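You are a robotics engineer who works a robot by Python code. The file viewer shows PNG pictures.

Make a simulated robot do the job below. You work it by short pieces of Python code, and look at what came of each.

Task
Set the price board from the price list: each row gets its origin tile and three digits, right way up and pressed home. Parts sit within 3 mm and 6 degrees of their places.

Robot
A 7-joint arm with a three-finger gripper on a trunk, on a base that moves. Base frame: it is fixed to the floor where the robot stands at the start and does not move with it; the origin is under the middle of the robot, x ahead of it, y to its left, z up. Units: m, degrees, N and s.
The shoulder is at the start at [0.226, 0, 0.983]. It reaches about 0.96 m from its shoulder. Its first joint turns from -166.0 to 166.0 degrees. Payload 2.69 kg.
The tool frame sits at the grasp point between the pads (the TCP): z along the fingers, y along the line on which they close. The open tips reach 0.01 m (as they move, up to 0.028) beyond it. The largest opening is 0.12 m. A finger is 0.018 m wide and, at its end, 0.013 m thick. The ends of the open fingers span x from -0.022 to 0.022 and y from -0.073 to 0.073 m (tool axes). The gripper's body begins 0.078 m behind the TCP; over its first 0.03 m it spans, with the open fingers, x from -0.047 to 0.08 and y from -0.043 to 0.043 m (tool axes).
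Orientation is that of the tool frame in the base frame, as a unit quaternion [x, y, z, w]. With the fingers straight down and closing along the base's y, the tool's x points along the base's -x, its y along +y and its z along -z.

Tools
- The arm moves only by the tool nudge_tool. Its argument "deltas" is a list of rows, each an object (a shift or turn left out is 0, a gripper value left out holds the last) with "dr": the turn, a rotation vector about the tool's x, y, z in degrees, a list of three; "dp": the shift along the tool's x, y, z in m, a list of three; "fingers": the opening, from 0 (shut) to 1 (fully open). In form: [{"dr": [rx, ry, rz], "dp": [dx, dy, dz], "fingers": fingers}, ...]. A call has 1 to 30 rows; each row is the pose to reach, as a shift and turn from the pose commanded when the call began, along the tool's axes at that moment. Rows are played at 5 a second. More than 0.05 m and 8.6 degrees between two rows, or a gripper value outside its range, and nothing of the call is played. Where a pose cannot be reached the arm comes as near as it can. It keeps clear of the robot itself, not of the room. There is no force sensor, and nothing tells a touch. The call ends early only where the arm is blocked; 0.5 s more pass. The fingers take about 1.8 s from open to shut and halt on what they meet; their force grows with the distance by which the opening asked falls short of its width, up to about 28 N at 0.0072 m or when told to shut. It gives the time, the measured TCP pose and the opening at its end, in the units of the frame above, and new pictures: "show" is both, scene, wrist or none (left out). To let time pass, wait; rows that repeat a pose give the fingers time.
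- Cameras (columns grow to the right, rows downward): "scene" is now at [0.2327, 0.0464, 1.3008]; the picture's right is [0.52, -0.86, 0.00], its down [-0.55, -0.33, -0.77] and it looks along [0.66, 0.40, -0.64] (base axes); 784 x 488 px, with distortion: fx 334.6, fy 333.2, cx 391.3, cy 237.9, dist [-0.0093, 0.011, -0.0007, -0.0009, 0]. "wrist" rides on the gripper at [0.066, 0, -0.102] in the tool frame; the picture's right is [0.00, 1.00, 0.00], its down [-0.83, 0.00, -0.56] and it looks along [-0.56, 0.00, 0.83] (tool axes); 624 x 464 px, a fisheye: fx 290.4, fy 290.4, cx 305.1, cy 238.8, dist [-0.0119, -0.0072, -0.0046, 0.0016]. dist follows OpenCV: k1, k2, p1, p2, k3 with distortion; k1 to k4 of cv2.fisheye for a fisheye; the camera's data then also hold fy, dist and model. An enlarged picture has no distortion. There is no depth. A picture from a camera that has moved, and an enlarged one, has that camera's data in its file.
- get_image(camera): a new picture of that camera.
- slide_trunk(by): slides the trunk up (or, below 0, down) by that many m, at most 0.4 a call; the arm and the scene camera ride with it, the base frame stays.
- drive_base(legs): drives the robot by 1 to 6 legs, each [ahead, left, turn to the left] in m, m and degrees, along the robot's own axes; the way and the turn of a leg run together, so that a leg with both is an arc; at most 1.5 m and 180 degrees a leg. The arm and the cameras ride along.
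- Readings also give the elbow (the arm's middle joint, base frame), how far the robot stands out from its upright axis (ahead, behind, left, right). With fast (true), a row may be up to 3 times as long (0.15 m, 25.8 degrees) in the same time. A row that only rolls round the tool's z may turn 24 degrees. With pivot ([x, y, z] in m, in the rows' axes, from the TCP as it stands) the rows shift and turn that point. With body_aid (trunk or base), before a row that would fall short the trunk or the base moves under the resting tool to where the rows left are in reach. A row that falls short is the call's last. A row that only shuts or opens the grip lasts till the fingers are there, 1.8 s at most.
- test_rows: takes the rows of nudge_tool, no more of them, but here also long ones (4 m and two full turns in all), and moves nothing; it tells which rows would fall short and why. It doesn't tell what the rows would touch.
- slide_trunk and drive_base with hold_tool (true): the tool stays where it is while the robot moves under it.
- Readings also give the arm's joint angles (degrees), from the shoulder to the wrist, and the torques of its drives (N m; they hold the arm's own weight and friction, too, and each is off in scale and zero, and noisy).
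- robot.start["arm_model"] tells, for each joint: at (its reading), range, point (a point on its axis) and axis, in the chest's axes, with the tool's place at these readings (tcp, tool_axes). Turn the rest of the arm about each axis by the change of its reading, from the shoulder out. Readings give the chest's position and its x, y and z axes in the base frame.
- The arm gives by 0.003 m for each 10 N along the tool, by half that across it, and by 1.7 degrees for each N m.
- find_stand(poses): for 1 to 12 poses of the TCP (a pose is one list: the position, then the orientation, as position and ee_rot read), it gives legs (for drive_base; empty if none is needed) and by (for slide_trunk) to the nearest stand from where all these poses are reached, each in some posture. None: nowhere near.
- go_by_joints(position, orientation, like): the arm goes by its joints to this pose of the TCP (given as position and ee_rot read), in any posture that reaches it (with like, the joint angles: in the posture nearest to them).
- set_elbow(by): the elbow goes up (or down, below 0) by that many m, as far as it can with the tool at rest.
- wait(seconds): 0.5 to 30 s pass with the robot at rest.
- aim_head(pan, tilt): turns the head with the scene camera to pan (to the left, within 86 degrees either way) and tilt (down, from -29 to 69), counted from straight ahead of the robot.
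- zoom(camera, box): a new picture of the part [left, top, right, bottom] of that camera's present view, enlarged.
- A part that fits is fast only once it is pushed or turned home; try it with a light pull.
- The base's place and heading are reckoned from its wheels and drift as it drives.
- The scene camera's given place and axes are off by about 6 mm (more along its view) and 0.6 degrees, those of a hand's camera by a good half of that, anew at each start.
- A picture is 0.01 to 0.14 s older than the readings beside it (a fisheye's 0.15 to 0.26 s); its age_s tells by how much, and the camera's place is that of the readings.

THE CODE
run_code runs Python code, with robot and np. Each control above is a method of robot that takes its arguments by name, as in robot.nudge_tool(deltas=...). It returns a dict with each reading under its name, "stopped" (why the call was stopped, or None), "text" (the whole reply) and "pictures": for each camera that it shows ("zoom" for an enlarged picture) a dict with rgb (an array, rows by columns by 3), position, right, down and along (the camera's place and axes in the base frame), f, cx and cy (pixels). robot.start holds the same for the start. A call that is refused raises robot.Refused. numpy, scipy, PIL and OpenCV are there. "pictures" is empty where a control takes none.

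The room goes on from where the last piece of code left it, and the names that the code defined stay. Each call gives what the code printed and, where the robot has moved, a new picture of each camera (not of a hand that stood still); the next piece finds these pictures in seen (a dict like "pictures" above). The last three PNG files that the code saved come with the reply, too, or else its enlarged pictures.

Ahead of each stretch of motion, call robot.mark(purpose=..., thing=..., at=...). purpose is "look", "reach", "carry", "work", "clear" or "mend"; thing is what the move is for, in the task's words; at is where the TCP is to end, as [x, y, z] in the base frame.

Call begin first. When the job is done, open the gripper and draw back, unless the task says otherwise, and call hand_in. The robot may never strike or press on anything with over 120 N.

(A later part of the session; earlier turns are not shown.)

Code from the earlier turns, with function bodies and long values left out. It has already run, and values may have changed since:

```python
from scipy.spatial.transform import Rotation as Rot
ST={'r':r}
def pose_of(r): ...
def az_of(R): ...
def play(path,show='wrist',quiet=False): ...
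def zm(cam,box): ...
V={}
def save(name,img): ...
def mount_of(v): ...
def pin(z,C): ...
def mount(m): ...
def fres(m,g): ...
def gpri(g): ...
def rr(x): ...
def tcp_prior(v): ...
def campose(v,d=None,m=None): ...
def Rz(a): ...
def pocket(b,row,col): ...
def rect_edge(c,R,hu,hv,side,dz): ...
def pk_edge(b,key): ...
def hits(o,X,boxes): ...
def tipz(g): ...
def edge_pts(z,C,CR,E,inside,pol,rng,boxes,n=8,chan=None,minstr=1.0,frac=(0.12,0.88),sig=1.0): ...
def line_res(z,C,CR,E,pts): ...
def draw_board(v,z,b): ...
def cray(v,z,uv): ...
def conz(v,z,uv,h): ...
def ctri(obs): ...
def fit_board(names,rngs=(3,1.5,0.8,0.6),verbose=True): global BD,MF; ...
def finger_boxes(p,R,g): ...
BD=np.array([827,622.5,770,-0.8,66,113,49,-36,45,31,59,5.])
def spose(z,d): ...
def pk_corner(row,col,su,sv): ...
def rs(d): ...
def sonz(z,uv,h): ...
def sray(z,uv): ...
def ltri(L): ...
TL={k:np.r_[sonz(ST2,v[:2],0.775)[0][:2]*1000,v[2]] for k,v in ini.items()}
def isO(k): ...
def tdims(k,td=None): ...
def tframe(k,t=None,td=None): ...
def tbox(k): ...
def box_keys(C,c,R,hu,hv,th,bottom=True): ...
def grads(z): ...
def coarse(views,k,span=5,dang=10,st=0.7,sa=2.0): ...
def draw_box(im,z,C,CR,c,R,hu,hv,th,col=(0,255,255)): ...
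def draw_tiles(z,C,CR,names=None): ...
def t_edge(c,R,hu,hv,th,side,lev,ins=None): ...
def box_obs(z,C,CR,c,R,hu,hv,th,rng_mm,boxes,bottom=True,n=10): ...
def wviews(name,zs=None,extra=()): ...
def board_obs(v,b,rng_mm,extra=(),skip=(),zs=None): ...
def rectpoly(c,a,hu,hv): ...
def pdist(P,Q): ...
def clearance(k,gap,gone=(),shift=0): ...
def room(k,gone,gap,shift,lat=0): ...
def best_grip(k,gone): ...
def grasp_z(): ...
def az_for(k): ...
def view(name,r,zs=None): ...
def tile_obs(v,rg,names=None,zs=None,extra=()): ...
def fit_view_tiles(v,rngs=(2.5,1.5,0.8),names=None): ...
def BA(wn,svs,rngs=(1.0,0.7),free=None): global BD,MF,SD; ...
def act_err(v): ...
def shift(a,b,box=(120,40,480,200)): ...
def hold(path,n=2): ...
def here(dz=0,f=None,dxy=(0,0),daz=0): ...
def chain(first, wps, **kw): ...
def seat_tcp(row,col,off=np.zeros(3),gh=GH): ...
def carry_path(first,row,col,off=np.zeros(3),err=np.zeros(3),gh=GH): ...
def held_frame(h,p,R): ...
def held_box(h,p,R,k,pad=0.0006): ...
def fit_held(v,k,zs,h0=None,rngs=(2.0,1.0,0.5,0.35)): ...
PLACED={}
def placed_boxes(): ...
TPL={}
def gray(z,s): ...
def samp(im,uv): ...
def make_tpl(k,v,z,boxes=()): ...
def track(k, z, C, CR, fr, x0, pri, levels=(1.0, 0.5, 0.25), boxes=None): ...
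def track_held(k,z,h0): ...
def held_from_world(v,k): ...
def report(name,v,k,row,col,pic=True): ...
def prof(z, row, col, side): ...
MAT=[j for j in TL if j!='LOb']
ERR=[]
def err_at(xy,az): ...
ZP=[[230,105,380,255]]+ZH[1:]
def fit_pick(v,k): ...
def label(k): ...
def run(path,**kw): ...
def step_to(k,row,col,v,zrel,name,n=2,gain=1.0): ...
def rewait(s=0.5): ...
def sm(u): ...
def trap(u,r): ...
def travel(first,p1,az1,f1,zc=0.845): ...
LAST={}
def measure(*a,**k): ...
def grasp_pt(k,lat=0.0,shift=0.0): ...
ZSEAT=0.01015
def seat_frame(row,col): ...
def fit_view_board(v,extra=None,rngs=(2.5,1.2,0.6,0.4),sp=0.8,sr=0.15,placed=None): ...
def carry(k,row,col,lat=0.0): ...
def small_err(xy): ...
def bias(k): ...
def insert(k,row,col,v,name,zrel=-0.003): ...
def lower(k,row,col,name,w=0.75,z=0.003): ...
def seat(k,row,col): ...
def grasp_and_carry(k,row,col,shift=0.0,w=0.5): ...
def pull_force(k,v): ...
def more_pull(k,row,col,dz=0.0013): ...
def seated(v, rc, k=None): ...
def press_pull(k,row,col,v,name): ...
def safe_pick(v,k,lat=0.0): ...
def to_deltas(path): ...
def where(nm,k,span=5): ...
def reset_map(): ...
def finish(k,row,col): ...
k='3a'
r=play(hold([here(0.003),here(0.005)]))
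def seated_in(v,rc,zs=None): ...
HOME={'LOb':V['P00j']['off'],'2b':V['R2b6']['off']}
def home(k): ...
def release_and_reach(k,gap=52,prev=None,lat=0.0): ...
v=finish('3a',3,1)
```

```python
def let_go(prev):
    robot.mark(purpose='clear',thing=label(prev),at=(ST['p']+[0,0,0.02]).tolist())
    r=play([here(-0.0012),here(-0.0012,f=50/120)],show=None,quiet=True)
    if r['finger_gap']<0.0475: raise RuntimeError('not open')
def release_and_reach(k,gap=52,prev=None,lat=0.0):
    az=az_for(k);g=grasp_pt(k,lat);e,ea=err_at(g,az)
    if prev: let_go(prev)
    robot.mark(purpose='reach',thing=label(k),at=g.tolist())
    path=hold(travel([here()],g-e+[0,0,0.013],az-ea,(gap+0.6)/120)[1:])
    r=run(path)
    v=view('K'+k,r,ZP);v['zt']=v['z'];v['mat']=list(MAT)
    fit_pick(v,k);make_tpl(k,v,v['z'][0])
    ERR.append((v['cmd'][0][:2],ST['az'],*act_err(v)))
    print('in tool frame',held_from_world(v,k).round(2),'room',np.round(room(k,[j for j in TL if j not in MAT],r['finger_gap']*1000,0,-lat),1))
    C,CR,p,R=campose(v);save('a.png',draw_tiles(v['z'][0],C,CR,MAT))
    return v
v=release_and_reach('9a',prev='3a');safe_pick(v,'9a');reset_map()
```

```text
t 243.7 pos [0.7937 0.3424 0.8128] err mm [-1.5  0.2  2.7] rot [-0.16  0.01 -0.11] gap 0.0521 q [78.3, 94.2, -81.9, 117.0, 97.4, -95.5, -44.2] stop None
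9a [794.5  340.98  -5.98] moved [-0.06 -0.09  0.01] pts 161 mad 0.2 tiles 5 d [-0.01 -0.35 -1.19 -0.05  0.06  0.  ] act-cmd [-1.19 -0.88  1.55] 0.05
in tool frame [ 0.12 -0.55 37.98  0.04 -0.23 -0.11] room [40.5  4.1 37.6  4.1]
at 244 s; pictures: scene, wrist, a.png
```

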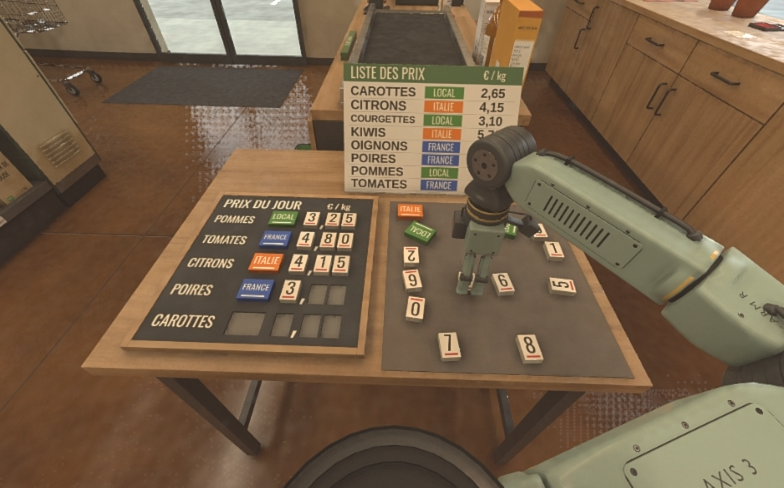

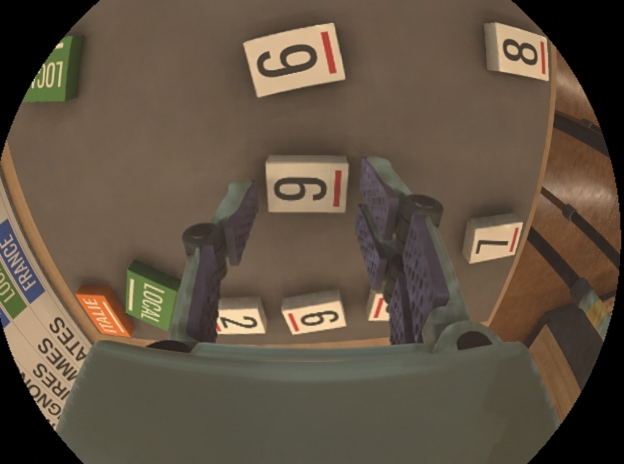

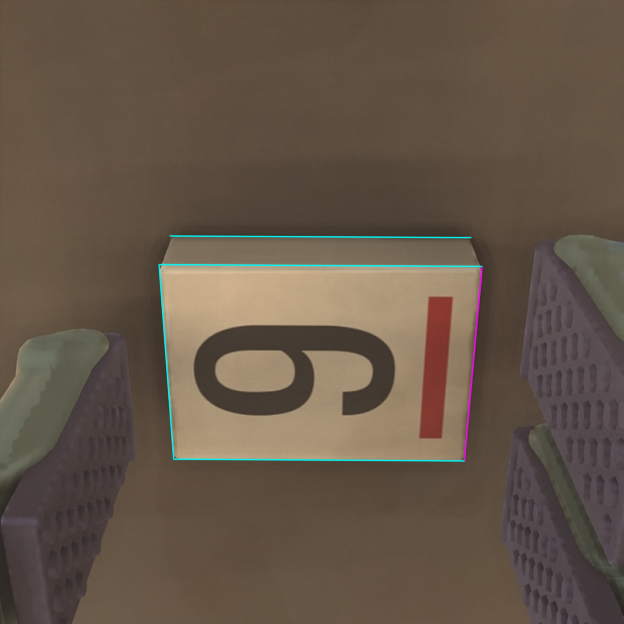

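```python
grasp_and_carry('9a',3,2);v=seat('9a',3,2)
print('3a',seated_in(v,(3,1)),home('3a').round(2))
v=release_and_reach('7a',prev='9a',lat=3.0);safe_pick(v,'7a',3.0);reset_map()
```

```text
t 245.8 pos [0.7932 0.3417 0.7976] err mm [-2.1 -0.   1.3] rot [-0.16  0.01 -0.21] gap 0.044 q [78.4, 92.9, -83.4, 117.5, 95.5, -94.6, -44.1] stop None
t 248.9 pos [0.7609 0.6247 0.8151] err mm [-1.9  0.3  0.5] rot [ 0.    0.   -0.21] gap 0.044 q [42.7, 101.4, -84.0, 123.1, 102.8, -88.6, -7.4] stop None
H9a held [ 0.18 -0.03 22.65  0.08 -0.42  0.16] rms 3.0 | board (704, 0.21) [0.06 0.07 0.06] d [ 0.1  -1.11 -1.05 -0.1  -0.05  0.02] act-cmd [-1.82 -0.84 -0.4 ] -0.06
   bottom - rim centre (mm) [-0.95  0.16  7.85] yaw -0.41 tilt [-0.14 -0.39] torq [-0.46, 13.22, 9.2, -0.92, 0.05, 0.07, -0.11]
t 249.8 pos [0.7609 0.6227 0.8114] err mm [-2.1 -1.6  2.3] rot [ 0.16 -0.   -0.01] gap 0.044 q [42.7, 101.0, -84.5, 123.3, 102.2, -88.4, -7.8] stop None
L9a held [ 0.18 -0.03 22.66  0.11 -0.46  0.17] rms 3.4 | board (669, 0.22) [0.05 0.07 0.06] d [ 0.22 -0.02 -0.92 -0.15 -0.03  0.06] act-cmd [-1.93 -0.85  0.6 ] 0.17
   bottom - rim centre (mm) [-0.78  0.11  3.32] yaw 0.1 tilt [-0.13 -0.46] torq [-0.29, 12.84, 9.11, -0.61, -0.01, 0.11, -0.12]
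t 251.0 pos [0.7616 0.6226 0.8052] err mm [-2.2 -1.6  2.4] rot [-0.24  0.08  0.06] gap 0.044 q [42.3, 100.6, -85.4, 123.1, 101.5, -88.3, -7.8] stop None
I9a held [ 0.19 -0.02 22.65  0.09 -0.41  0.16] rms 2.9 | board (641, 0.2) [0.05 0.06 0.05] d [-0.13  0.03 -0.79  0.05 -0.05  0.04] act-cmd [-1.74 -0.74  1.15] 0.21
   bottom - rim centre (mm) [ 0.13 -0.01 -2.44] yaw 0.08 tilt [-0.05 -0.24] torq [-0.22, 13.98, 9.2, -1.99, -0.78, 0.27, -0.12]
t 252.9 pos [0.7616 0.6225 0.8052] err mm [-2.1 -1.7  0.2] rot [0.   0.32 0.06] gap 0.044 q [42.4, 100.6, -85.9, 123.2, 101.3, -87.7, -8.0] stop None
Q9a held [ 0.14 -0.02 22.64  0.09 -0.29  0.32] rms 2.9 | board (639, 0.2) [0.05 0.06 0.05] d [ 0.1   0.13 -1.21 -0.12 -0.1   0.08] act-cmd [-1.73 -0.83 -1.3 ] 0.33
   bottom - rim centre (mm) [-0.01 -0.05 -2.69] yaw 0.04 tilt [ 0.06 -0.16] torq [0.2, 13.42, 9.9, -1.86, -0.81, 0.22, -0.09]
FAST depth -2.69 force [ 3.2 -0.   0.9]
3a (array([ 0.01,  0.08, -2.71]), 3.8, 1.0) [ 0.01 -0.04 -2.75]
t 256.3 pos [0.6617 0.3881 0.8117] err mm [-2.3 -0.   2. ] rot [-0.09  0.24 -0.25] gap 0.0517 q [90.3, 91.1, -76.0, 142.2, 101.9, -97.8, -40.0] stop None
7a [662.56 390.06   3.57] moved [-0.4  -0.04  0.06] pts 164 mad 0.22 tiles 3 d [ 0.09 -0.47 -0.09 -0.11  0.03  0.03] act-cmd [-1.72  0.01  1.58] -0.1
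in tool frame [-2.06 -0.57 37.67  0.25 -0.2  -0.25] room [33.8  3.9 50.   3.9]
at 256 s; pictures: scene, wrist, a.png
```

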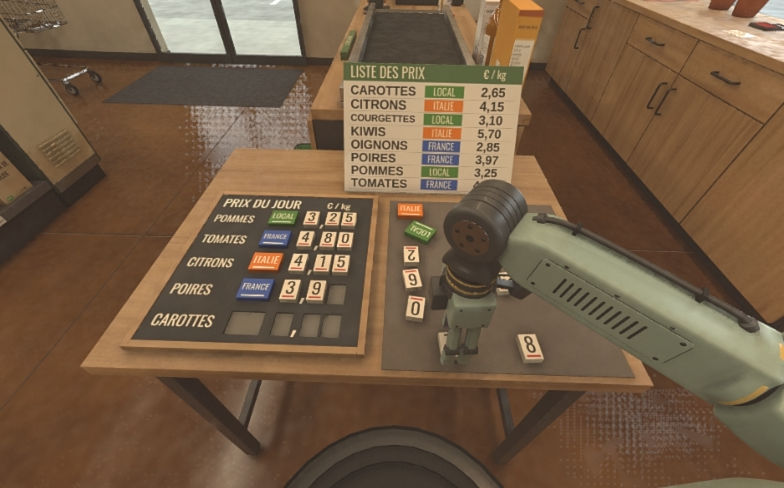

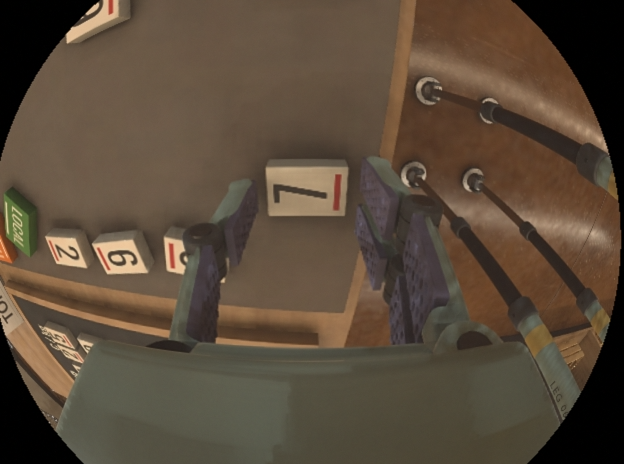

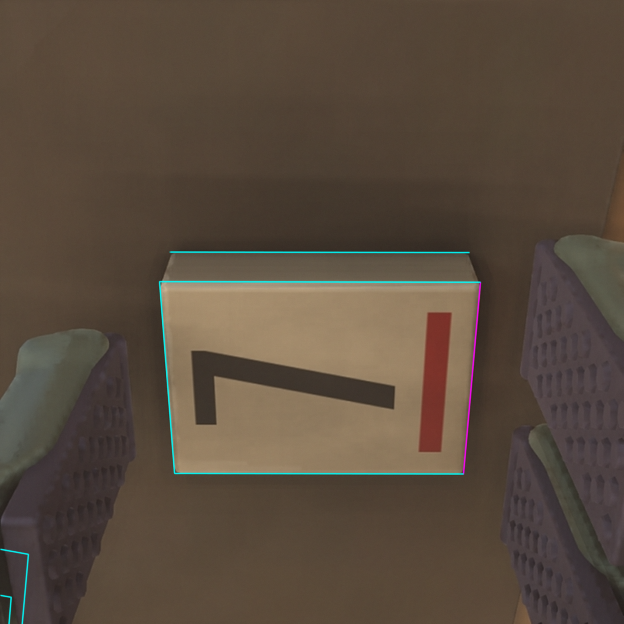

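```python
grasp_and_carry('7a',3,3);v=seat('7a',3,3)
s9=seated_in(v,(3,2));print('9a',s9,home('9a').round(2))
if abs(s9[0][2]-home('9a')[2])>0.6: raise RuntimeError('check the 9')
v=release_and_reach('LOc',prev='7a');safe_pick(v,'LOc');reset_map()
```

```text
t 258.2 pos [0.6621 0.3861 0.7978] err mm [-1.8 -1.3  1.5] rot [-0.17  0.16 -0.1 ] gap 0.0442 q [90.8, 89.9, -78.5, 142.5, 99.2, -97.2, -41.1] stop None
t 260.9 pos [0.7625 0.5848 0.8156] err mm [ 0.2 -0.5  0.9] rot [0.   0.16 0.03] gap 0.0442 q [49.0, 101.3, -83.4, 124.8, 103.1, -89.0, -12.3] stop None
H7a held [-4.73 -0.02 22.67  0.36 -0.42  0.11] rms 2.7 | board (355, 0.18) [0.11 0.08 0.09] d [ 0.98 -1.08 -0.65 -0.15 -0.    0.07] act-cmd [ 0.9  -0.92  0.44] 0.2
   bottom - rim centre (mm) [1.96 1.77 8.73] yaw -0.01 tilt [-0.22 -0.22] torq [-0.3, 13.35, 9.11, -0.84, 0.04, 0.07, -0.15]
t 261.8 pos [0.7607 0.5835 0.8107] err mm [-1.1  0.   1.8] rot [-0.16  0.    0.02] gap 0.0442 q [49.2, 100.9, -84.0, 125.3, 102.4, -88.7, -12.1] stop None
L7a held [-4.74 -0.02 22.68  0.47 -0.56  0.14] rms 2.7 | board (341, 0.17) [0.1  0.07 0.09] d [-0.03 -0.   -0.28 -0.06  0.04  0.07] act-cmd [-0.83  0.07  0.89] 0.2
   bottom - rim centre (mm) [-0.16  0.94  3.39] yaw -0.04 tilt [-0.35 -0.32] torq [-0.06, 12.3, 9.18, -0.96, 0.07, 0.06, -0.15]
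t 262.9 pos [0.7601 0.5825 0.8041] err mm [-1.9 -0.1  1.6] rot [ 0.08  0.24 -0.01] gap 0.0442 q [49.4, 100.3, -84.7, 125.5, 101.7, -88.4, -12.1] stop None
I7a held [-4.74 -0.02 22.68  0.45 -0.58  0.13] rms 2.6 | board (318, 0.16) [0.11 0.08 0.09] d [ 0.52 -0.65  0.22 -0.15 -0.12  0.07] act-cmd [-1.16 -0.27  1.85] 0.18
   bottom - rim centre (mm) [-0.35 -0.27 -2.02] yaw -0.02 tilt [-0.31 -0.44] torq [-0.44, 12.43, 8.42, 0.08, 0.51, -0.57, -0.16]
t 264.8 pos [0.7601 0.5825 0.8041] err mm [-2.1 -0.2 -0.9] rot [-0.08  0.08 -0.01] gap 0.0442 q [49.3, 100.1, -84.6, 125.6, 101.5, -88.6, -12.0] stop None
Q7a held [-4.75 -0.03 22.63  0.3  -0.6   0.11] rms 3.0 | board (303, 0.13) [0.1  0.08 0.08] d [ 1.06 -0.17 -0.55 -0.03  0.02  0.02] act-cmd [-0.98 -0.1  -1.45] 0.15
   bottom - rim centre (mm) [ 0.03  0.1  -2.8 ] yaw -0.03 tilt [-0.17 -0.5 ] torq [-0.21, 13.11, 9.42, -0.65, -0.06, -0.17, -0.13]
FAST depth -2.8 force [-0.4 -0.5  1. ]
9a (array([ 0.02,  0.02, -2.68]), 3.2, 1.0) [-0.01 -0.05 -2.69]
t 269.2 pos [0.954  0.2262 0.81  ] err mm [-4.  -0.1  0.8] rot [ 0.09 -0.13  0.11] gap 0.0521 q [60.2, 92.3, -82.6, 71.0, 89.9, -97.6, -147.3] stop None
LOc [957.76 225.49  68.71] moved [-0.08 -0.11 -0.06] pts 139 mad 0.39 tiles 3 d [ 1.89 -0.39  0.48 -0.03  0.    0.04] act-cmd [-2.33 -0.5   1.08] 0.22
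in tool frame [ 2.03 -0.37 36.65 -0.11 -0.11 -0.05] room [50.   4.1  6.2  4.1]
at 269 s; pictures: scene, wrist, a.png
```

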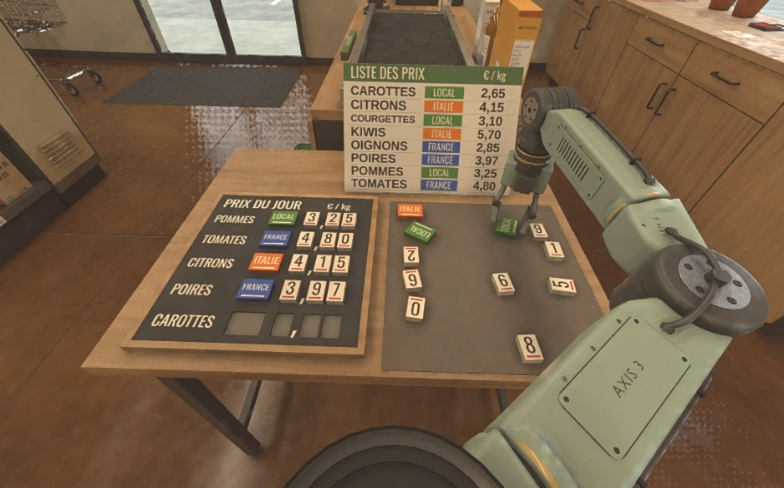

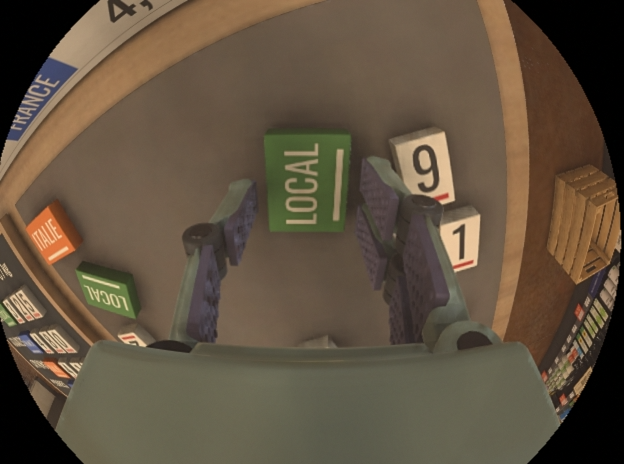

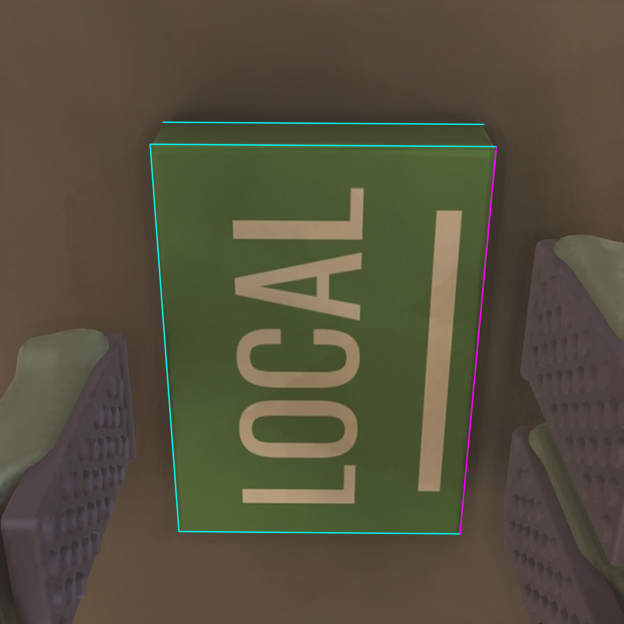

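```python
c4,a4,_,_=pocket(BD,4,1)
def frame_profile(v,z,col=1):
    C,CR,_,_=campose(v);c,a,_,_=pocket(BD,4,col);us=np.arange(-25,-75,-1.0)/1000
    X=c+np.outer(us,Rz(a)[:,0]);uv=pin(z,(X-C)@CR);loc=(C-c)@Rz(a)
    print('camera u,h',(loc[[0,2]]*1000).round(0));print([(int(round(u*1000)),int(samp(z['rgb'][...,0].astype(float),q[None])[0])) for u,q in zip(us,uv) if 0<q[0]<623 and 0<q[1]<623])
frame_profile(V['A'],V['A']['z'][0]);frame_profile(V['QFRb'],V['QFRb']['z'][3]);frame_profile(V['Q9a'],V['Q9a']['z'][3],3)
save('a.png',V['QFRb']['z'][3]['rgb']);save('b.png',zm('scene',[250,290,385,365])['rgb'])
```

```text
camera u,h [-261.  353.]
[(-25, 74), (-26, 73), (-27, 72), (-28, 73), (-29, 73), (-30, 73), (-31, 72), (-32, 73), (-33, 71), (-34, 72), (-35, 71), (-36, 69), (-37, 68), (-38, 140), (-39, 162), (-40, 162), (-41, 164), (-42, 163), (-43, 163), (-44, 163), (-45, 163), (-46, 163), (-47, 162), (-48, 157), (-49, 155), (-50, 116), (-51, 111), (-52, 108), (-53, 108), (-54, 107), (-55, 104), (-56, 100)]
camera u,h [ 67. 139.]
[(-25, 67), (-26, 67), (-27, 67), (-28, 66), (-29, 68), (-30, 67), (-31, 67), (-32, 67), (-33, 68), (-34, 66), (-35, 66), (-36, 65), (-37, 63), (-38, 61), (-39, 59), (-40, 71), (-41, 137), (-42, 143), (-43, 144), (-44, 143), (-45, 144), (-46, 145), (-47, 144), (-48, 144), (-49, 144), (-50, 145), (-51, 144), (-52, 144), (-53, 124), (-54, 124), (-55, 123), (-56, 127), (-57, 129), (-58, 131), (-59, 134), (-60, 137), (-61, 139), (-62, 137), (-63, 134), (-64, 128), (-65, 83), (-66, 87), (-67, 87), (-68, 88), (-69, 87), (-70, 87), (-71, 86), (-72, 86), (-73, 86), (-74, 86)]
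camera u,h [ 68. 140.]
[(-25, 64), (-26, 63), (-27, 63), (-28, 64), (-29, 64), (-30, 64), (-31, 64), (-32, 63), (-33, 63), (-34, 63), (-35, 63), (-36, 61), (-37, 60), (-38, 59), (-39, 58), (-40, 70), (-41, 137), (-42, 139), (-43, 140), (-44, 141), (-45, 141), (-46, 141), (-47, 142), (-48, 143), (-49, 143), (-50, 143), (-51, 142), (-52, 139), (-53, 123), (-54, 125), (-55, 125), (-56, 126), (-57, 128), (-58, 128), (-59, 130), (-60, 129), (-61, 131), (-62, 133), (-63, 135), (-64, 130), (-65, 93), (-66, 92), (-67, 90), (-68, 90), (-69, 87), (-70, 87), (-71, 88), (-72, 89), (-73, 89), (-74, 89)]
at 269 s; pictures: a.png, b.png
```

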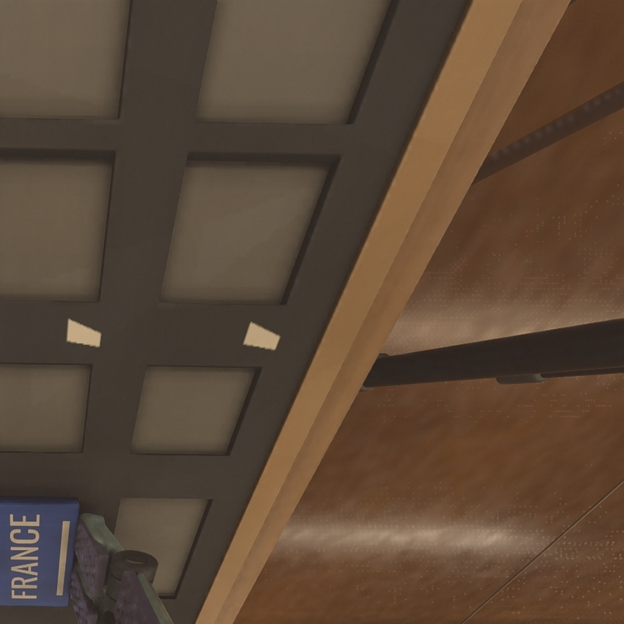

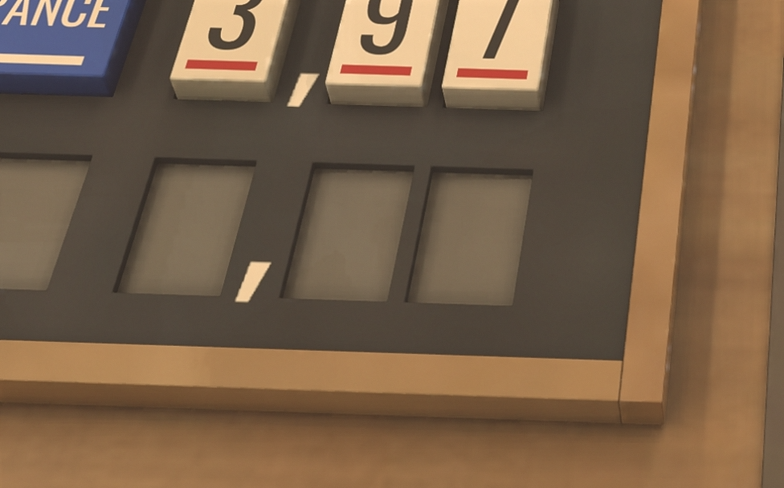

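```python
HZ=0.0239
v=grasp_and_carry('LOc',4,0)
h2,_=track_held('LOb',v['z'][0],v['h']);print('by the first LOCAL tile printing',h2.round(2))
```

```text
t 271.1 pos [0.957  0.2263 0.7986] err mm [-2.2  0.3  1.7] rot [ 0.09 -0.13  0.06] gap 0.044 q [60.0, 91.3, -83.0, 70.8, 89.0, -96.8, -147.4] stop None
t 276.0 pos [0.6997 0.7366 0.8167] err mm [ 0.7 -0.4  1.6] rot [ 0.25  0.24 -0.05] gap 0.044 q [24.4, 106.2, -86.7, 122.5, 105.6, -83.9, 9.2] stop None
HLOc held [-0.04  0.02 23.87 -0.04 -0.37  0.09] rms 3.9 | board (385, 0.34) [0.1  0.12 0.19] d [ 0.36 -1.02 -0.93  0.    0.01  0.1 ] act-cmd [ 0.9  -0.66  0.61] 0.19
   bottom - rim centre (mm) [1.74 0.34 8.16] yaw -0.08 tilt [ 0.24 -0.61] torq [-0.36, 12.69, 9.04, -1.22, 0.0, 0.1, -0.14]
by the first LOCAL tile printing [-0.32 -0.1  24.24 -0.03 -0.36  0.1 ]
at 276 s; pictures: scene, wrist, a.png
```

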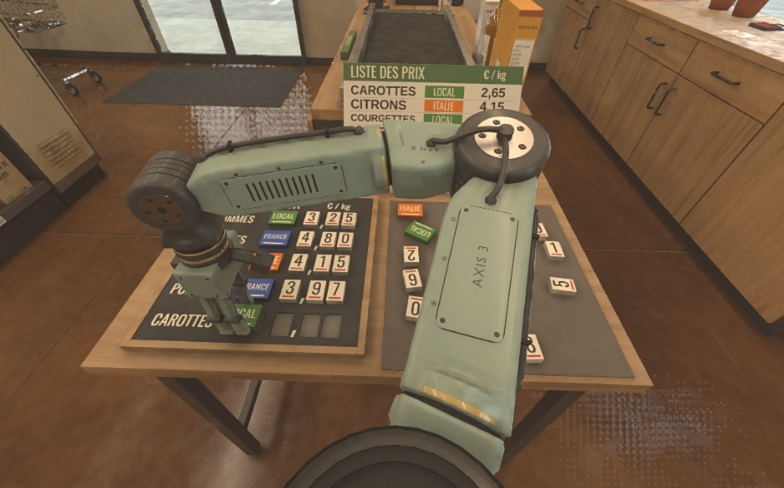

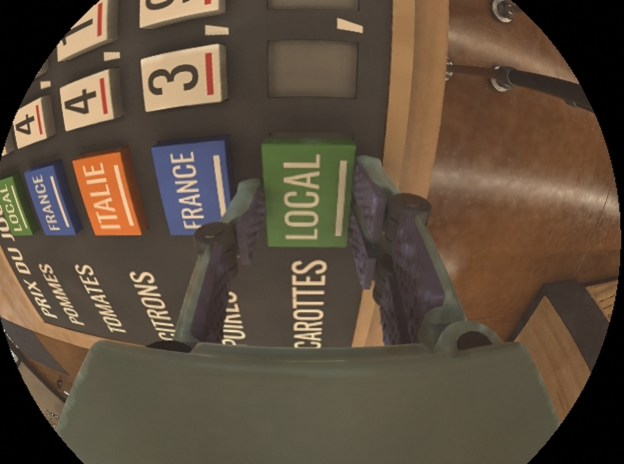

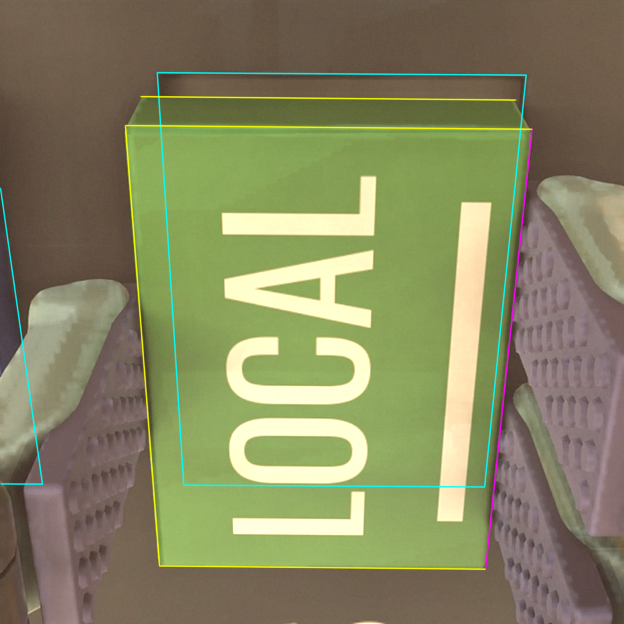

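```python
v=seat('LOc',4,0)
print('LOa model',TL['LOa'].round(1))
vs_=[]
for nm in ('KITb','K3a','C3','B'):
    w=V[nm];C,CR,p,R=campose(w);fb=finger_boxes(p,R,w['r']['finger_gap']);vs_+=[(z,C,CR,fb) for z in w['z']]
TL['LOa']=coarse(vs_,'LOa',span=4,dang=6,st=0.4,sa=1.0);print(TL['LOa'].round(1))
gone=[j for j in TL if j not in MAT]
for gap in (48,49,50):
    for lat in (0,3,-3): print(gap,lat,np.round(room('2a',gone,gap,0,lat),1))
w=V['KITb'];C,CR,p,R=campose(w);save('b.png',draw_tiles(w['z'][4],C,CR,MAT))
```

```text
t 276.9 pos [0.6983 0.7368 0.8111] err mm [-0.5 -0.5  1. ] rot [ 0.25  0.24 -0.11] gap 0.044 q [24.3, 105.8, -87.2, 122.8, 105.0, -83.6, 9.5] stop None
LLOc held [-0.01  0.01 23.81 -0.   -0.33  0.08] rms 3.9 | board (352, 0.28) [0.11 0.13 0.22] d [ 0.29 -0.86  0.02 -0.1   0.07  0.07] act-cmd [ 0.28 -1.02  0.79] 0.16
   bottom - rim centre (mm) [0.86 0.14 3.32] yaw -0.05 tilt [ 0.27 -0.52] torq [-0.35, 12.95, 9.21, -1.09, 0.05, 0.12, -0.12]
t 278.0 pos [0.6978 0.7362 0.8054] err mm [-0.1 -1.2  1.7] rot [-0.08  0.08 -0.14] gap 0.044 q [24.0, 105.5, -88.0, 123.2, 104.1, -83.3, 10.0] stop None
ILOc held [-0.03  0.01 23.86 -0.02 -0.37  0.08] rms 4.0 | board (347, 0.26) [0.1 0.1 0.2] d [ 0.19 -0.19 -0.35  0.04  0.07  0.13] act-cmd [ 0.02 -0.96  1.04] 0.15
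   bottom - rim centre (mm) [-0.15  0.25 -2.8 ] yaw -0.02 tilt [ 0.11 -0.34] torq [-0.46, 12.74, 8.03, -0.46, 0.48, -0.17, -0.09]
t 279.9 pos [0.6973 0.7363 0.8071] err mm [-0.7 -1.1  0.9] rot [ 0.08 -0.08 -0.14] gap 0.044 q [24.1, 106.0, -87.9, 123.2, 104.5, -83.0, 10.0] stop None
QLOc held [-0.   -0.01 23.76 -0.12 -0.17  0.05] rms 3.2 | board (343, 0.29) [0.1 0.1 0.2] d [ 0.44 -0.83 -2.34 -0.03  0.07  0.08] act-cmd [-0.03 -0.93 -1.52] 0.14
   bottom - rim centre (mm) [-0.06  0.26 -2.82] yaw -0.01 tilt [ 0.13 -0.19] torq [-0.24, 12.64, 9.28, -0.17, 0.64, 0.22, -0.13]
FAST depth -2.82 force [-2.4 -0.8  0.7]
LOa model [930.2 425.8 147.6]
[933.  423.8 147.6]
48 0 [2.2 2.  7.3 2. ]
48 3 [1.9 2.  5.7 2. ]
48 -3 [2.6 2.  9.  2. ]
49 0 [1.7 2.5 6.9 2.5]
49 3 [1.4 2.5 5.3 2.5]
49 -3 [2.1 2.5 8.6 2.5]
50 0 [1.2 3.  6.5 3. ]
50 3 [0.9 3.  4.9 3. ]
50 -3 [1.6 3.  8.1 3. ]
at 280 s; pictures: scene, wrist, a.png, b.png
```

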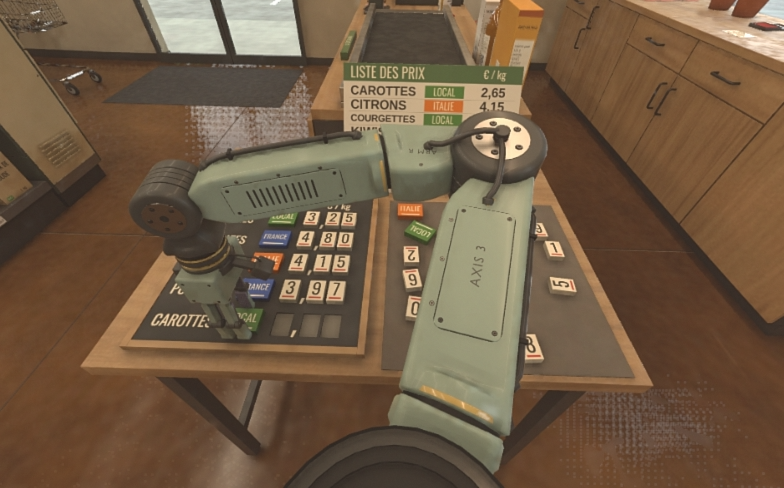

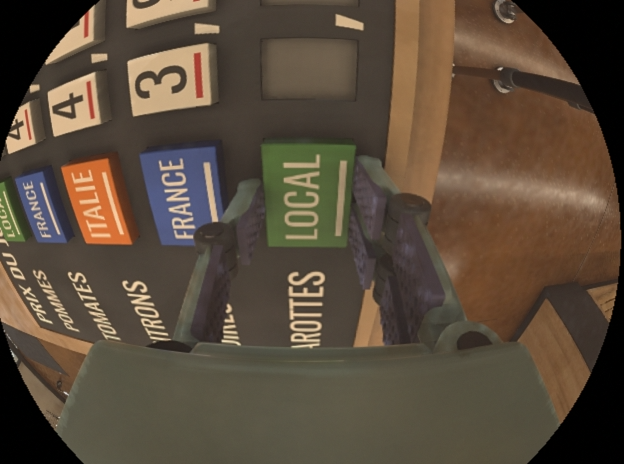

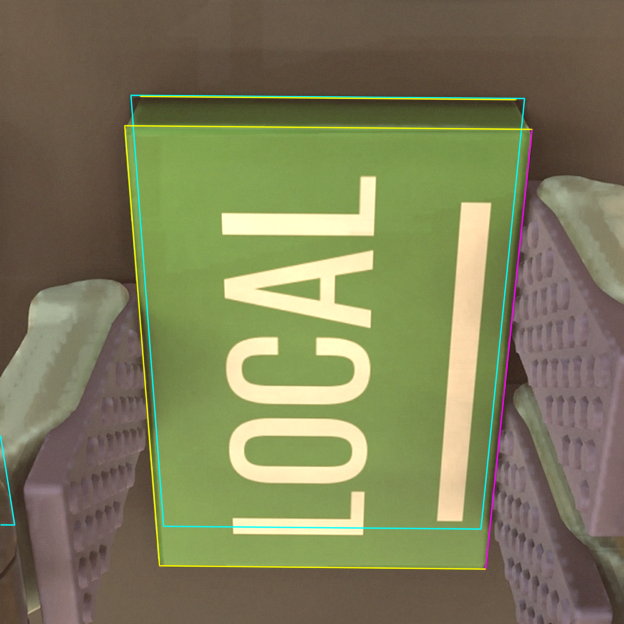

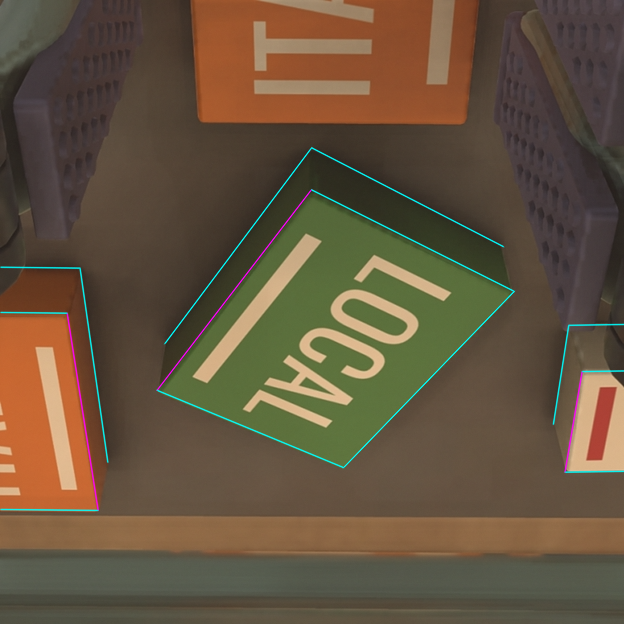

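```python
del PLACED[(4,0)]
v=measure('QLOc2',rewait(0.5),'LOc',4,0,LAST['v']['h']);print(pull_force('LOc',v).round(1))
for nm in V:
    if nm[0]=='Q': print(nm,round(V[nm]['d'][2],2),end='; ')
```

```text
t 280.4 err mm [-0.6 -1.   0.9] [24.1, 106.0, -87.8, 123.3, 104.5, -83.1, 10.0] [0.2875, 0.4838, 0.9769]
QLOc2 held [ 0.   -0.01 23.75 -0.08 -0.16  0.06] rms 3.6 | board (345, 0.3) [0.1  0.1  0.22] d [ 0.23 -0.58 -0.87 -0.04  0.14 -0.03] act-cmd [-0.44 -1.12  0.64] 0.12
   bottom - rim centre (mm) [-0.48  0.08 -0.65] yaw -0.03 tilt [ 0.12 -0.19] torq [-1.06, 12.71, 9.16, 0.05, 0.87, 0.19, -0.12]
[-3.4 -0.4  0.7]
Q3b -0.53; Q2b -0.52; Q5a -0.2; QFRa -0.47; Q4a -1.07; Q8a 0.03; Q0b -0.83; QITb -0.28; Q4b -0.39; Q1b -0.17; Q5c -0.6; QFRb -0.6; Q3a 0.01; Q9a -1.21; Q7a -0.55; QLOc -2.34; QLOc2 -0.87;
at 280 s; pictures: scene, wrist, a.png
```

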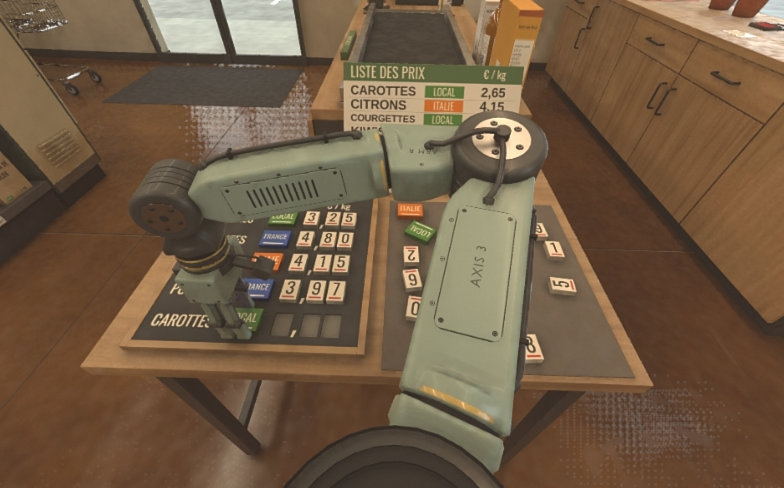

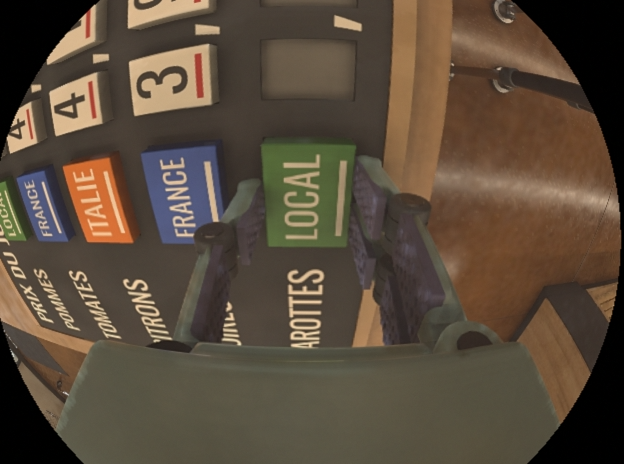

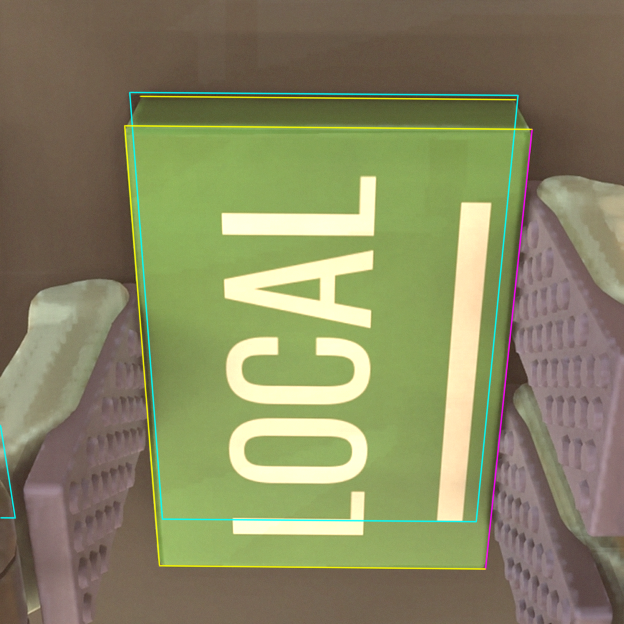

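```python
def press_pull(k,row,col,v,name):
    hm=min(-0.0028,v['off'][2])
    n=(hm-v['off'][2])+act_err(v)[0][2]
    ef=np.mean([act_err(V[s+k])[0][2] for s in 'HL'])*1000
    up=float(np.clip(1.3-ef,0.5,1.4))
    dxy=-0.6*(v['off'][:2]-bias(k))
    robot.mark(purpose='work',thing='press the %s home, then a light pull'%label(k),at=(ST['p']+[0,0,n]).tolist())
    path=[here(n+d/1000,dxy=dxy) for d in (-5,-8,-8,-8,-3.5,up-1.8,up-0.6,up)]
    r=play(hold(path,1))
    v=measure(name,r,k,row,col,v['h'],rngs=(1.5,0.8,0.4))
    if v['d'][2]<-1.5: v=measure(name,rewait(0.5),k,row,col,v['h'])
    return v
def finish(k,row,col):
    v=press_pull(k,row,col,LAST['v'],'Q'+k);F=pull_force(k,v)
    ok=v['off'][2]<-0.0023 and F[2]>=0.3
    print('FAST' if ok else 'NOT SURE','depth',round(v['off'][2]*1000,2),'force',F.round(1))
    if not ok: raise RuntimeError('not fast')
    PLACED[(row,col)]=k
    return v
k='LOc';v=LAST['v']
robot.mark(purpose='mend',thing='lift the freed LOCAL origin tile clear and press it home again',at=(ST['p']+[0,0,0.005]).tolist())
r=play(hold([here(0.003,dxy=(0.0002,0)),here(0.005,dxy=(0.0004,0.0001))]))
v=measure('LLOc',r,k,4,0,v['h'])
if np.abs(v['off'][:2]-bias(k)).max()>0.0016: raise RuntimeError('far off')
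v=insert(k,4,0,v,'ILOc',zrel=-0.0035)
if v['off'][2]>-0.0006: raise RuntimeError('not entered')
v=finish(k,4,0)
```

```text
t 281.3 pos [0.6975 0.7363 0.813 ] err mm [-0.9 -1.2  1.8] rot [ 0.08  0.24 -0.06] gap 0.044 q [24.2, 106.1, -87.1, 122.9, 105.3, -83.6, 9.7] stop None
LLOc held [-0.03  0.01 23.82 -0.09 -0.21  0.06] rms 4.0 | board (359, 0.3) [0.1  0.11 0.2 ] d [ 0.3  -0.53 -0.58  0.03  0.05  0.05] act-cmd [-0.86 -1.11  1.28] 0.1
   bottom - rim centre (mm) [-0.66  0.28  4.91] yaw -0.05 tilt [ 0.33 -0.32] torq [-0.47, 12.99, 8.7, -1.08, -0.08, 0.12, -0.11]
t 282.4 pos [0.6987 0.736  0.8045] err mm [-0.4 -1.6  1.7] rot [ 0.    0.   -0.01] gap 0.044 q [24.0, 105.6, -88.1, 123.2, 104.1, -83.1, 10.0] stop None
ILOc held [-0.01  0.01 23.77 -0.07 -0.17  0.06] rms 3.4 | board (343, 0.3) [0.09 0.1  0.19] d [-0.33  0.18  0.14 -0.01  0.05 -0.01] act-cmd [-1.06 -1.04  1.86] 0.1
   bottom - rim centre (mm) [-0.06  0.28 -2.87] yaw -0.02 tilt [ 0.09 -0.18] torq [0.48, 11.99, 7.94, -0.97, -0.22, 0.08, -0.1]
t 284.5 pos [0.6987 0.736  0.8045] err mm [-0.4 -1.6 -0.6] rot [-0.   -0.16 -0.01] gap 0.044 q [24.0, 105.4, -87.9, 123.2, 104.0, -83.3, 10.1] stop None
QLOc held [ 0.    0.01 23.76 -0.07 -0.16  0.04] rms 3.8 | board (340, 0.3) [0.1 0.1 0.2] d [-0.27  0.18  0.12 -0.02  0.16 -0.01] act-cmd [-1.1  -1.05 -0.52] 0.08
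   bottom - rim centre (mm) [-0.06  0.27 -2.88] yaw -0.02 tilt [ 0.09 -0.17] torq [-0.78, 12.72, 9.15, 0.34, 0.73, 0.16, -0.06]
FAST depth -2.88 force [-3.6 -0.8  1.2]
at 285 s; pictures: scene, wrist, a.png
```

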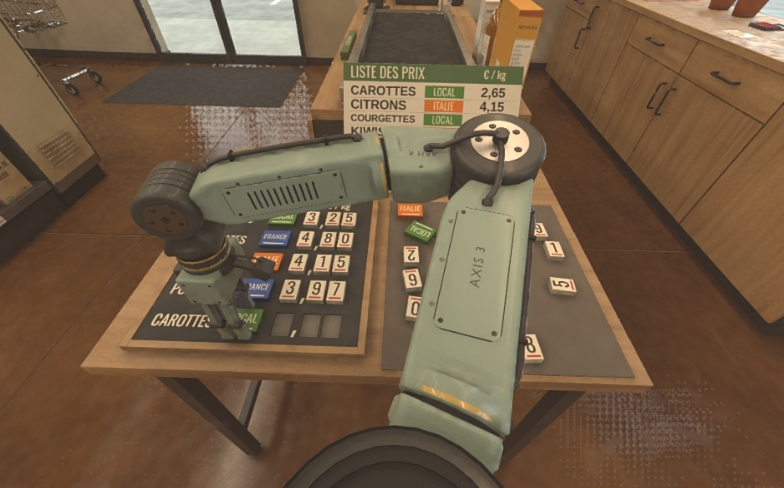

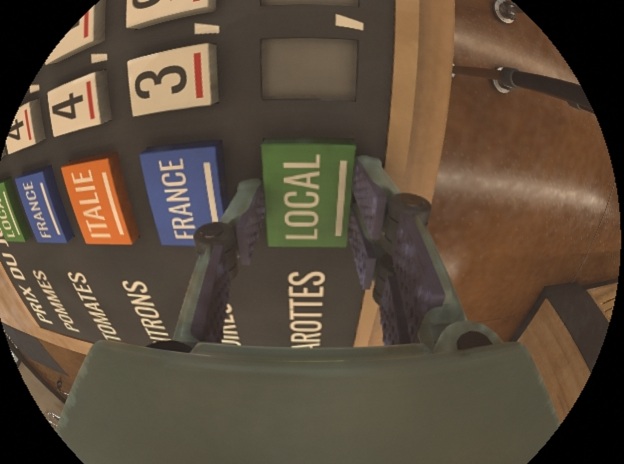

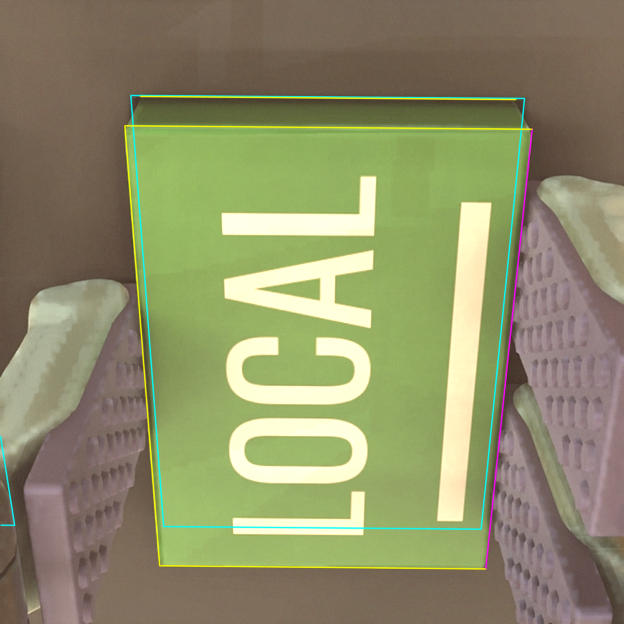

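```python
def grasp_and_carry(k,row,col,shift=0.0,w=0.5,lat=None):
    lat=(3.0 if col==3 else 0.0) if lat is None else lat
    v=V['K'+k];_,_,p,R=campose(v);g=grasp_pt(k,lat,shift);e=act_err(v)[0]
    d=g-p+w*(e-np.array([-0.0008,-0.0006,0.0004]));daz=(az_for(k)-az_of(R)+180)%360-180
    robot.mark(purpose='reach',thing=label(k),at=g.tolist())
    path=[here(d[2]*0.25,dxy=d[:2],daz=daz),here(d[2]*0.75,dxy=d[:2],daz=daz),here(d[2],dxy=d[:2],daz=daz),here(d[2],f=0,dxy=d[:2],daz=daz)]
    r=play(path,show=None)
    if not 0.0425<r['finger_gap']<0.0452: raise RuntimeError('grip')
    MAT.remove(k)
    return carry(k,row,col,lat)
k='2a'
v=release_and_reach(k,gap=49,prev='LOc',lat=2.0);safe_pick(v,k,2.0);reset_map()
gone=[j for j in TL if j not in MAT];gp=ST['r']['finger_gap']*1000
m=room(k,gone,gp,0,-2.0);SH=(m[0]-m[1])/2;print(SH,np.round(room(k,gone,gp,SH,-2.0),1))
_,_,p,R=campose(v);g=grasp_pt(k,2.0,SH);e=act_err(v)[0]
d=g-p+0.4*(e-np.array([-0.0008,-0.0006,0.0004]));daz=(az_for(k)-az_of(R)+180)%360-180;dz=d[2]+0.0085
r=play(hold([here(dz*0.5,dxy=d[:2]*0.85,daz=daz),here(dz,dxy=d[:2],daz=daz)]))
v=view('K2a',r,ZP);v['zt']=v['z'];v['mat']=list(MAT);fit_pick(v,k);make_tpl(k,v,v['z'][0]);reset_map();print(held_from_world(v,k).round(2))
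C,CR,p,R=campose(v);save('a.png',draw_tiles(v['z'][0],C,CR,MAT));save('b.png',draw_tiles(v['z'][6],C,CR,MAT))
```

```text
t 291.1 pos [0.8602 0.4482 0.8117] err mm [-2.2 -1.3  1.7] rot [ 0.08  0.24 -0.01] gap 0.05 q [59.8, 104.6, -89.9, 108.1, 104.1, -85.7, 137.6] stop None
2a [861.92 446.61 180.74] moved [ 0.17 -0.06  0.06] pts 160 mad 0.27 tiles 3 d [ 0.04 -0.47 -0.95  0.04 -0.03  0.03] act-cmd [-2.61 -1.79  0.93] 0.16
in tool frame [-1.22  2.18 37.26 -0.15 -0.09 -0.09] room [1.6 3.  7.4 3. ]
-0.702679943515566 [2.3 2.3 6.8 3.7]
t 292.0 pos [0.8603 0.4493 0.8066] err mm [-4.2 -0.6  1.3] rot [ 0.08  0.24 -0.09] gap 0.05 q [59.2, 104.2, -90.3, 107.9, 103.7, -85.5, 137.8] stop None
2a [861.87 446.37 180.63] moved [-0.05 -0.24 -0.11] pts 163 mad 0.28 tiles 3 d [ 1.48  0.7   0.82  0.07 -0.03  0.01] act-cmd [-2.61  0.03  1.68] 0.03
[-3.67  0.09 33.36 -0.22 -0.14 -0.02]
Traceback (most recent call last):
  File "code102", line 20, in <module>
    C,CR,p,R=campose(v);save('a.png',draw_tiles(v['z'][0],C,CR,MAT));save('b.png',draw_tiles(v['z'][6],C,CR,MAT))
                                                                                             ~~~~~~^^^
IndexError: list index out of range
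at 292 s; pictures: scene, wrist, a.png
```

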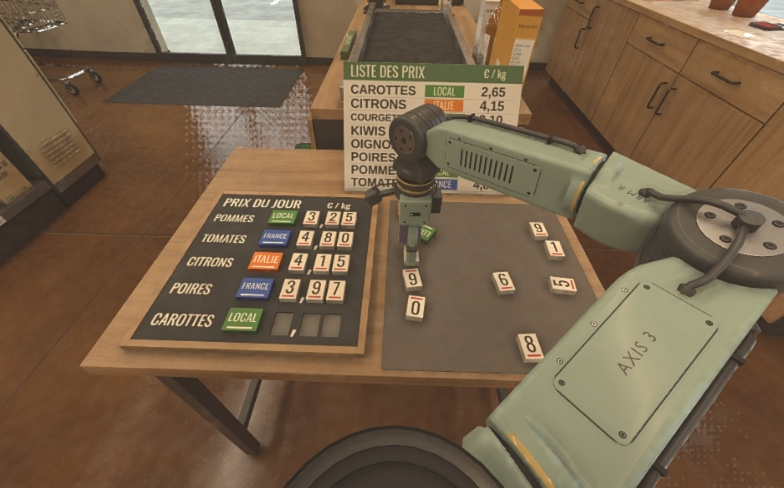

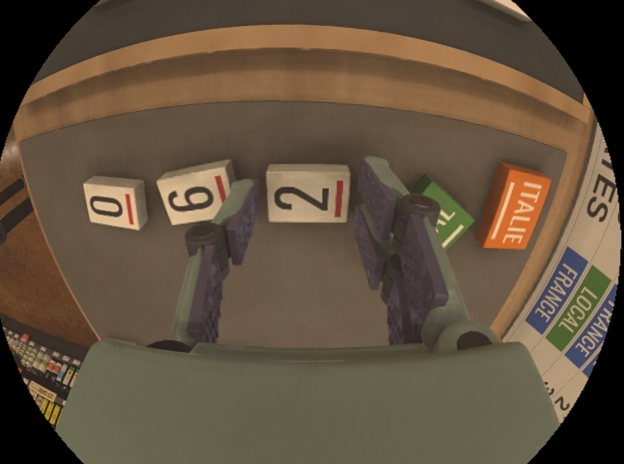

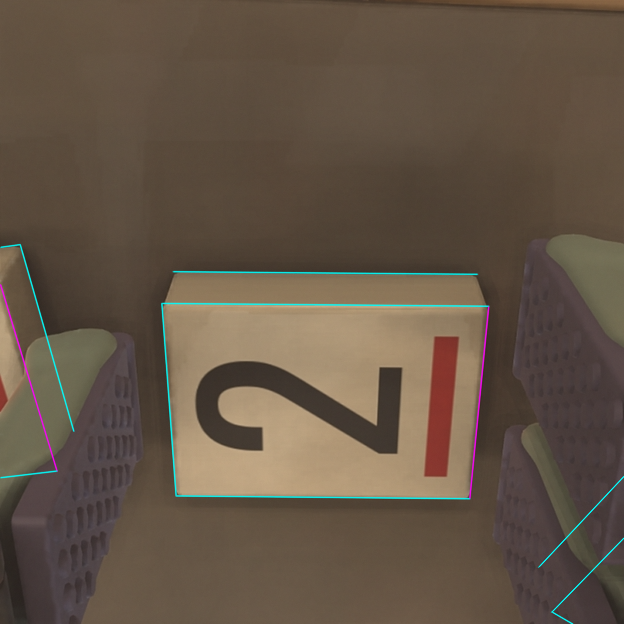

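```python
grasp_and_carry('2a',4,1,shift=SH,w=0.15,lat=2.5);v=seat('2a',4,1)
for rc in [(4,0),(3,3),(3,2)]: print(PLACED[rc],seated_in(v,rc),home(PLACED[rc]).round(2))
```

```text
t 294.0 pos [0.8642 0.449  0.7948] err mm [-0.7  0.1 -1.2] rot [ 0.08  0.24 -0.11] gap 0.044 q [59.0, 103.2, -91.4, 107.7, 102.4, -84.8, 137.7] stop None
t 300.1 pos [0.6963 0.669  0.8149] err mm [-1.2 -1.8 -0.1] rot [-0.08  0.08 -0.25] gap 0.044 q [34.4, 93.1, -78.9, 130.1, 99.6, -96.5, 8.2] stop None
H2a held [-2.01 -0.05 21.29 -0.25  0.1  -0.  ] rms 3.4 | board (583, 0.23) [0.06 0.07 0.09] d [-0.14 -0.27  0.11 -0.03 -0.08  0.07] act-cmd [-1.14 -1.09 -0.39] 0.0
   bottom - rim centre (mm) [-0.43 -0.77  9.56] yaw -0.15 tilt [0.27 0.19] torq [-0.37, 12.86, 8.66, -0.26, 0.05, 0.09, -0.11]
Traceback (most recent call last):
  File "code103", line 2, in <module>
    grasp_and_carry('2a',4,1,shift=SH,w=0.15,lat=2.5);v=seat('2a',4,1)
                                                        ~~~~^^^^^^^^^^
  File "code71", line 16, in seat
    if not 21.9<v['h'][2]<26.5: raise RuntimeError('grip height')
                                ^^^^^^^^^^^^^^^^^^^^^^^^^^^^^^^^^
RuntimeError: grip height
at 300 s; pictures: scene, wrist, a.png
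```

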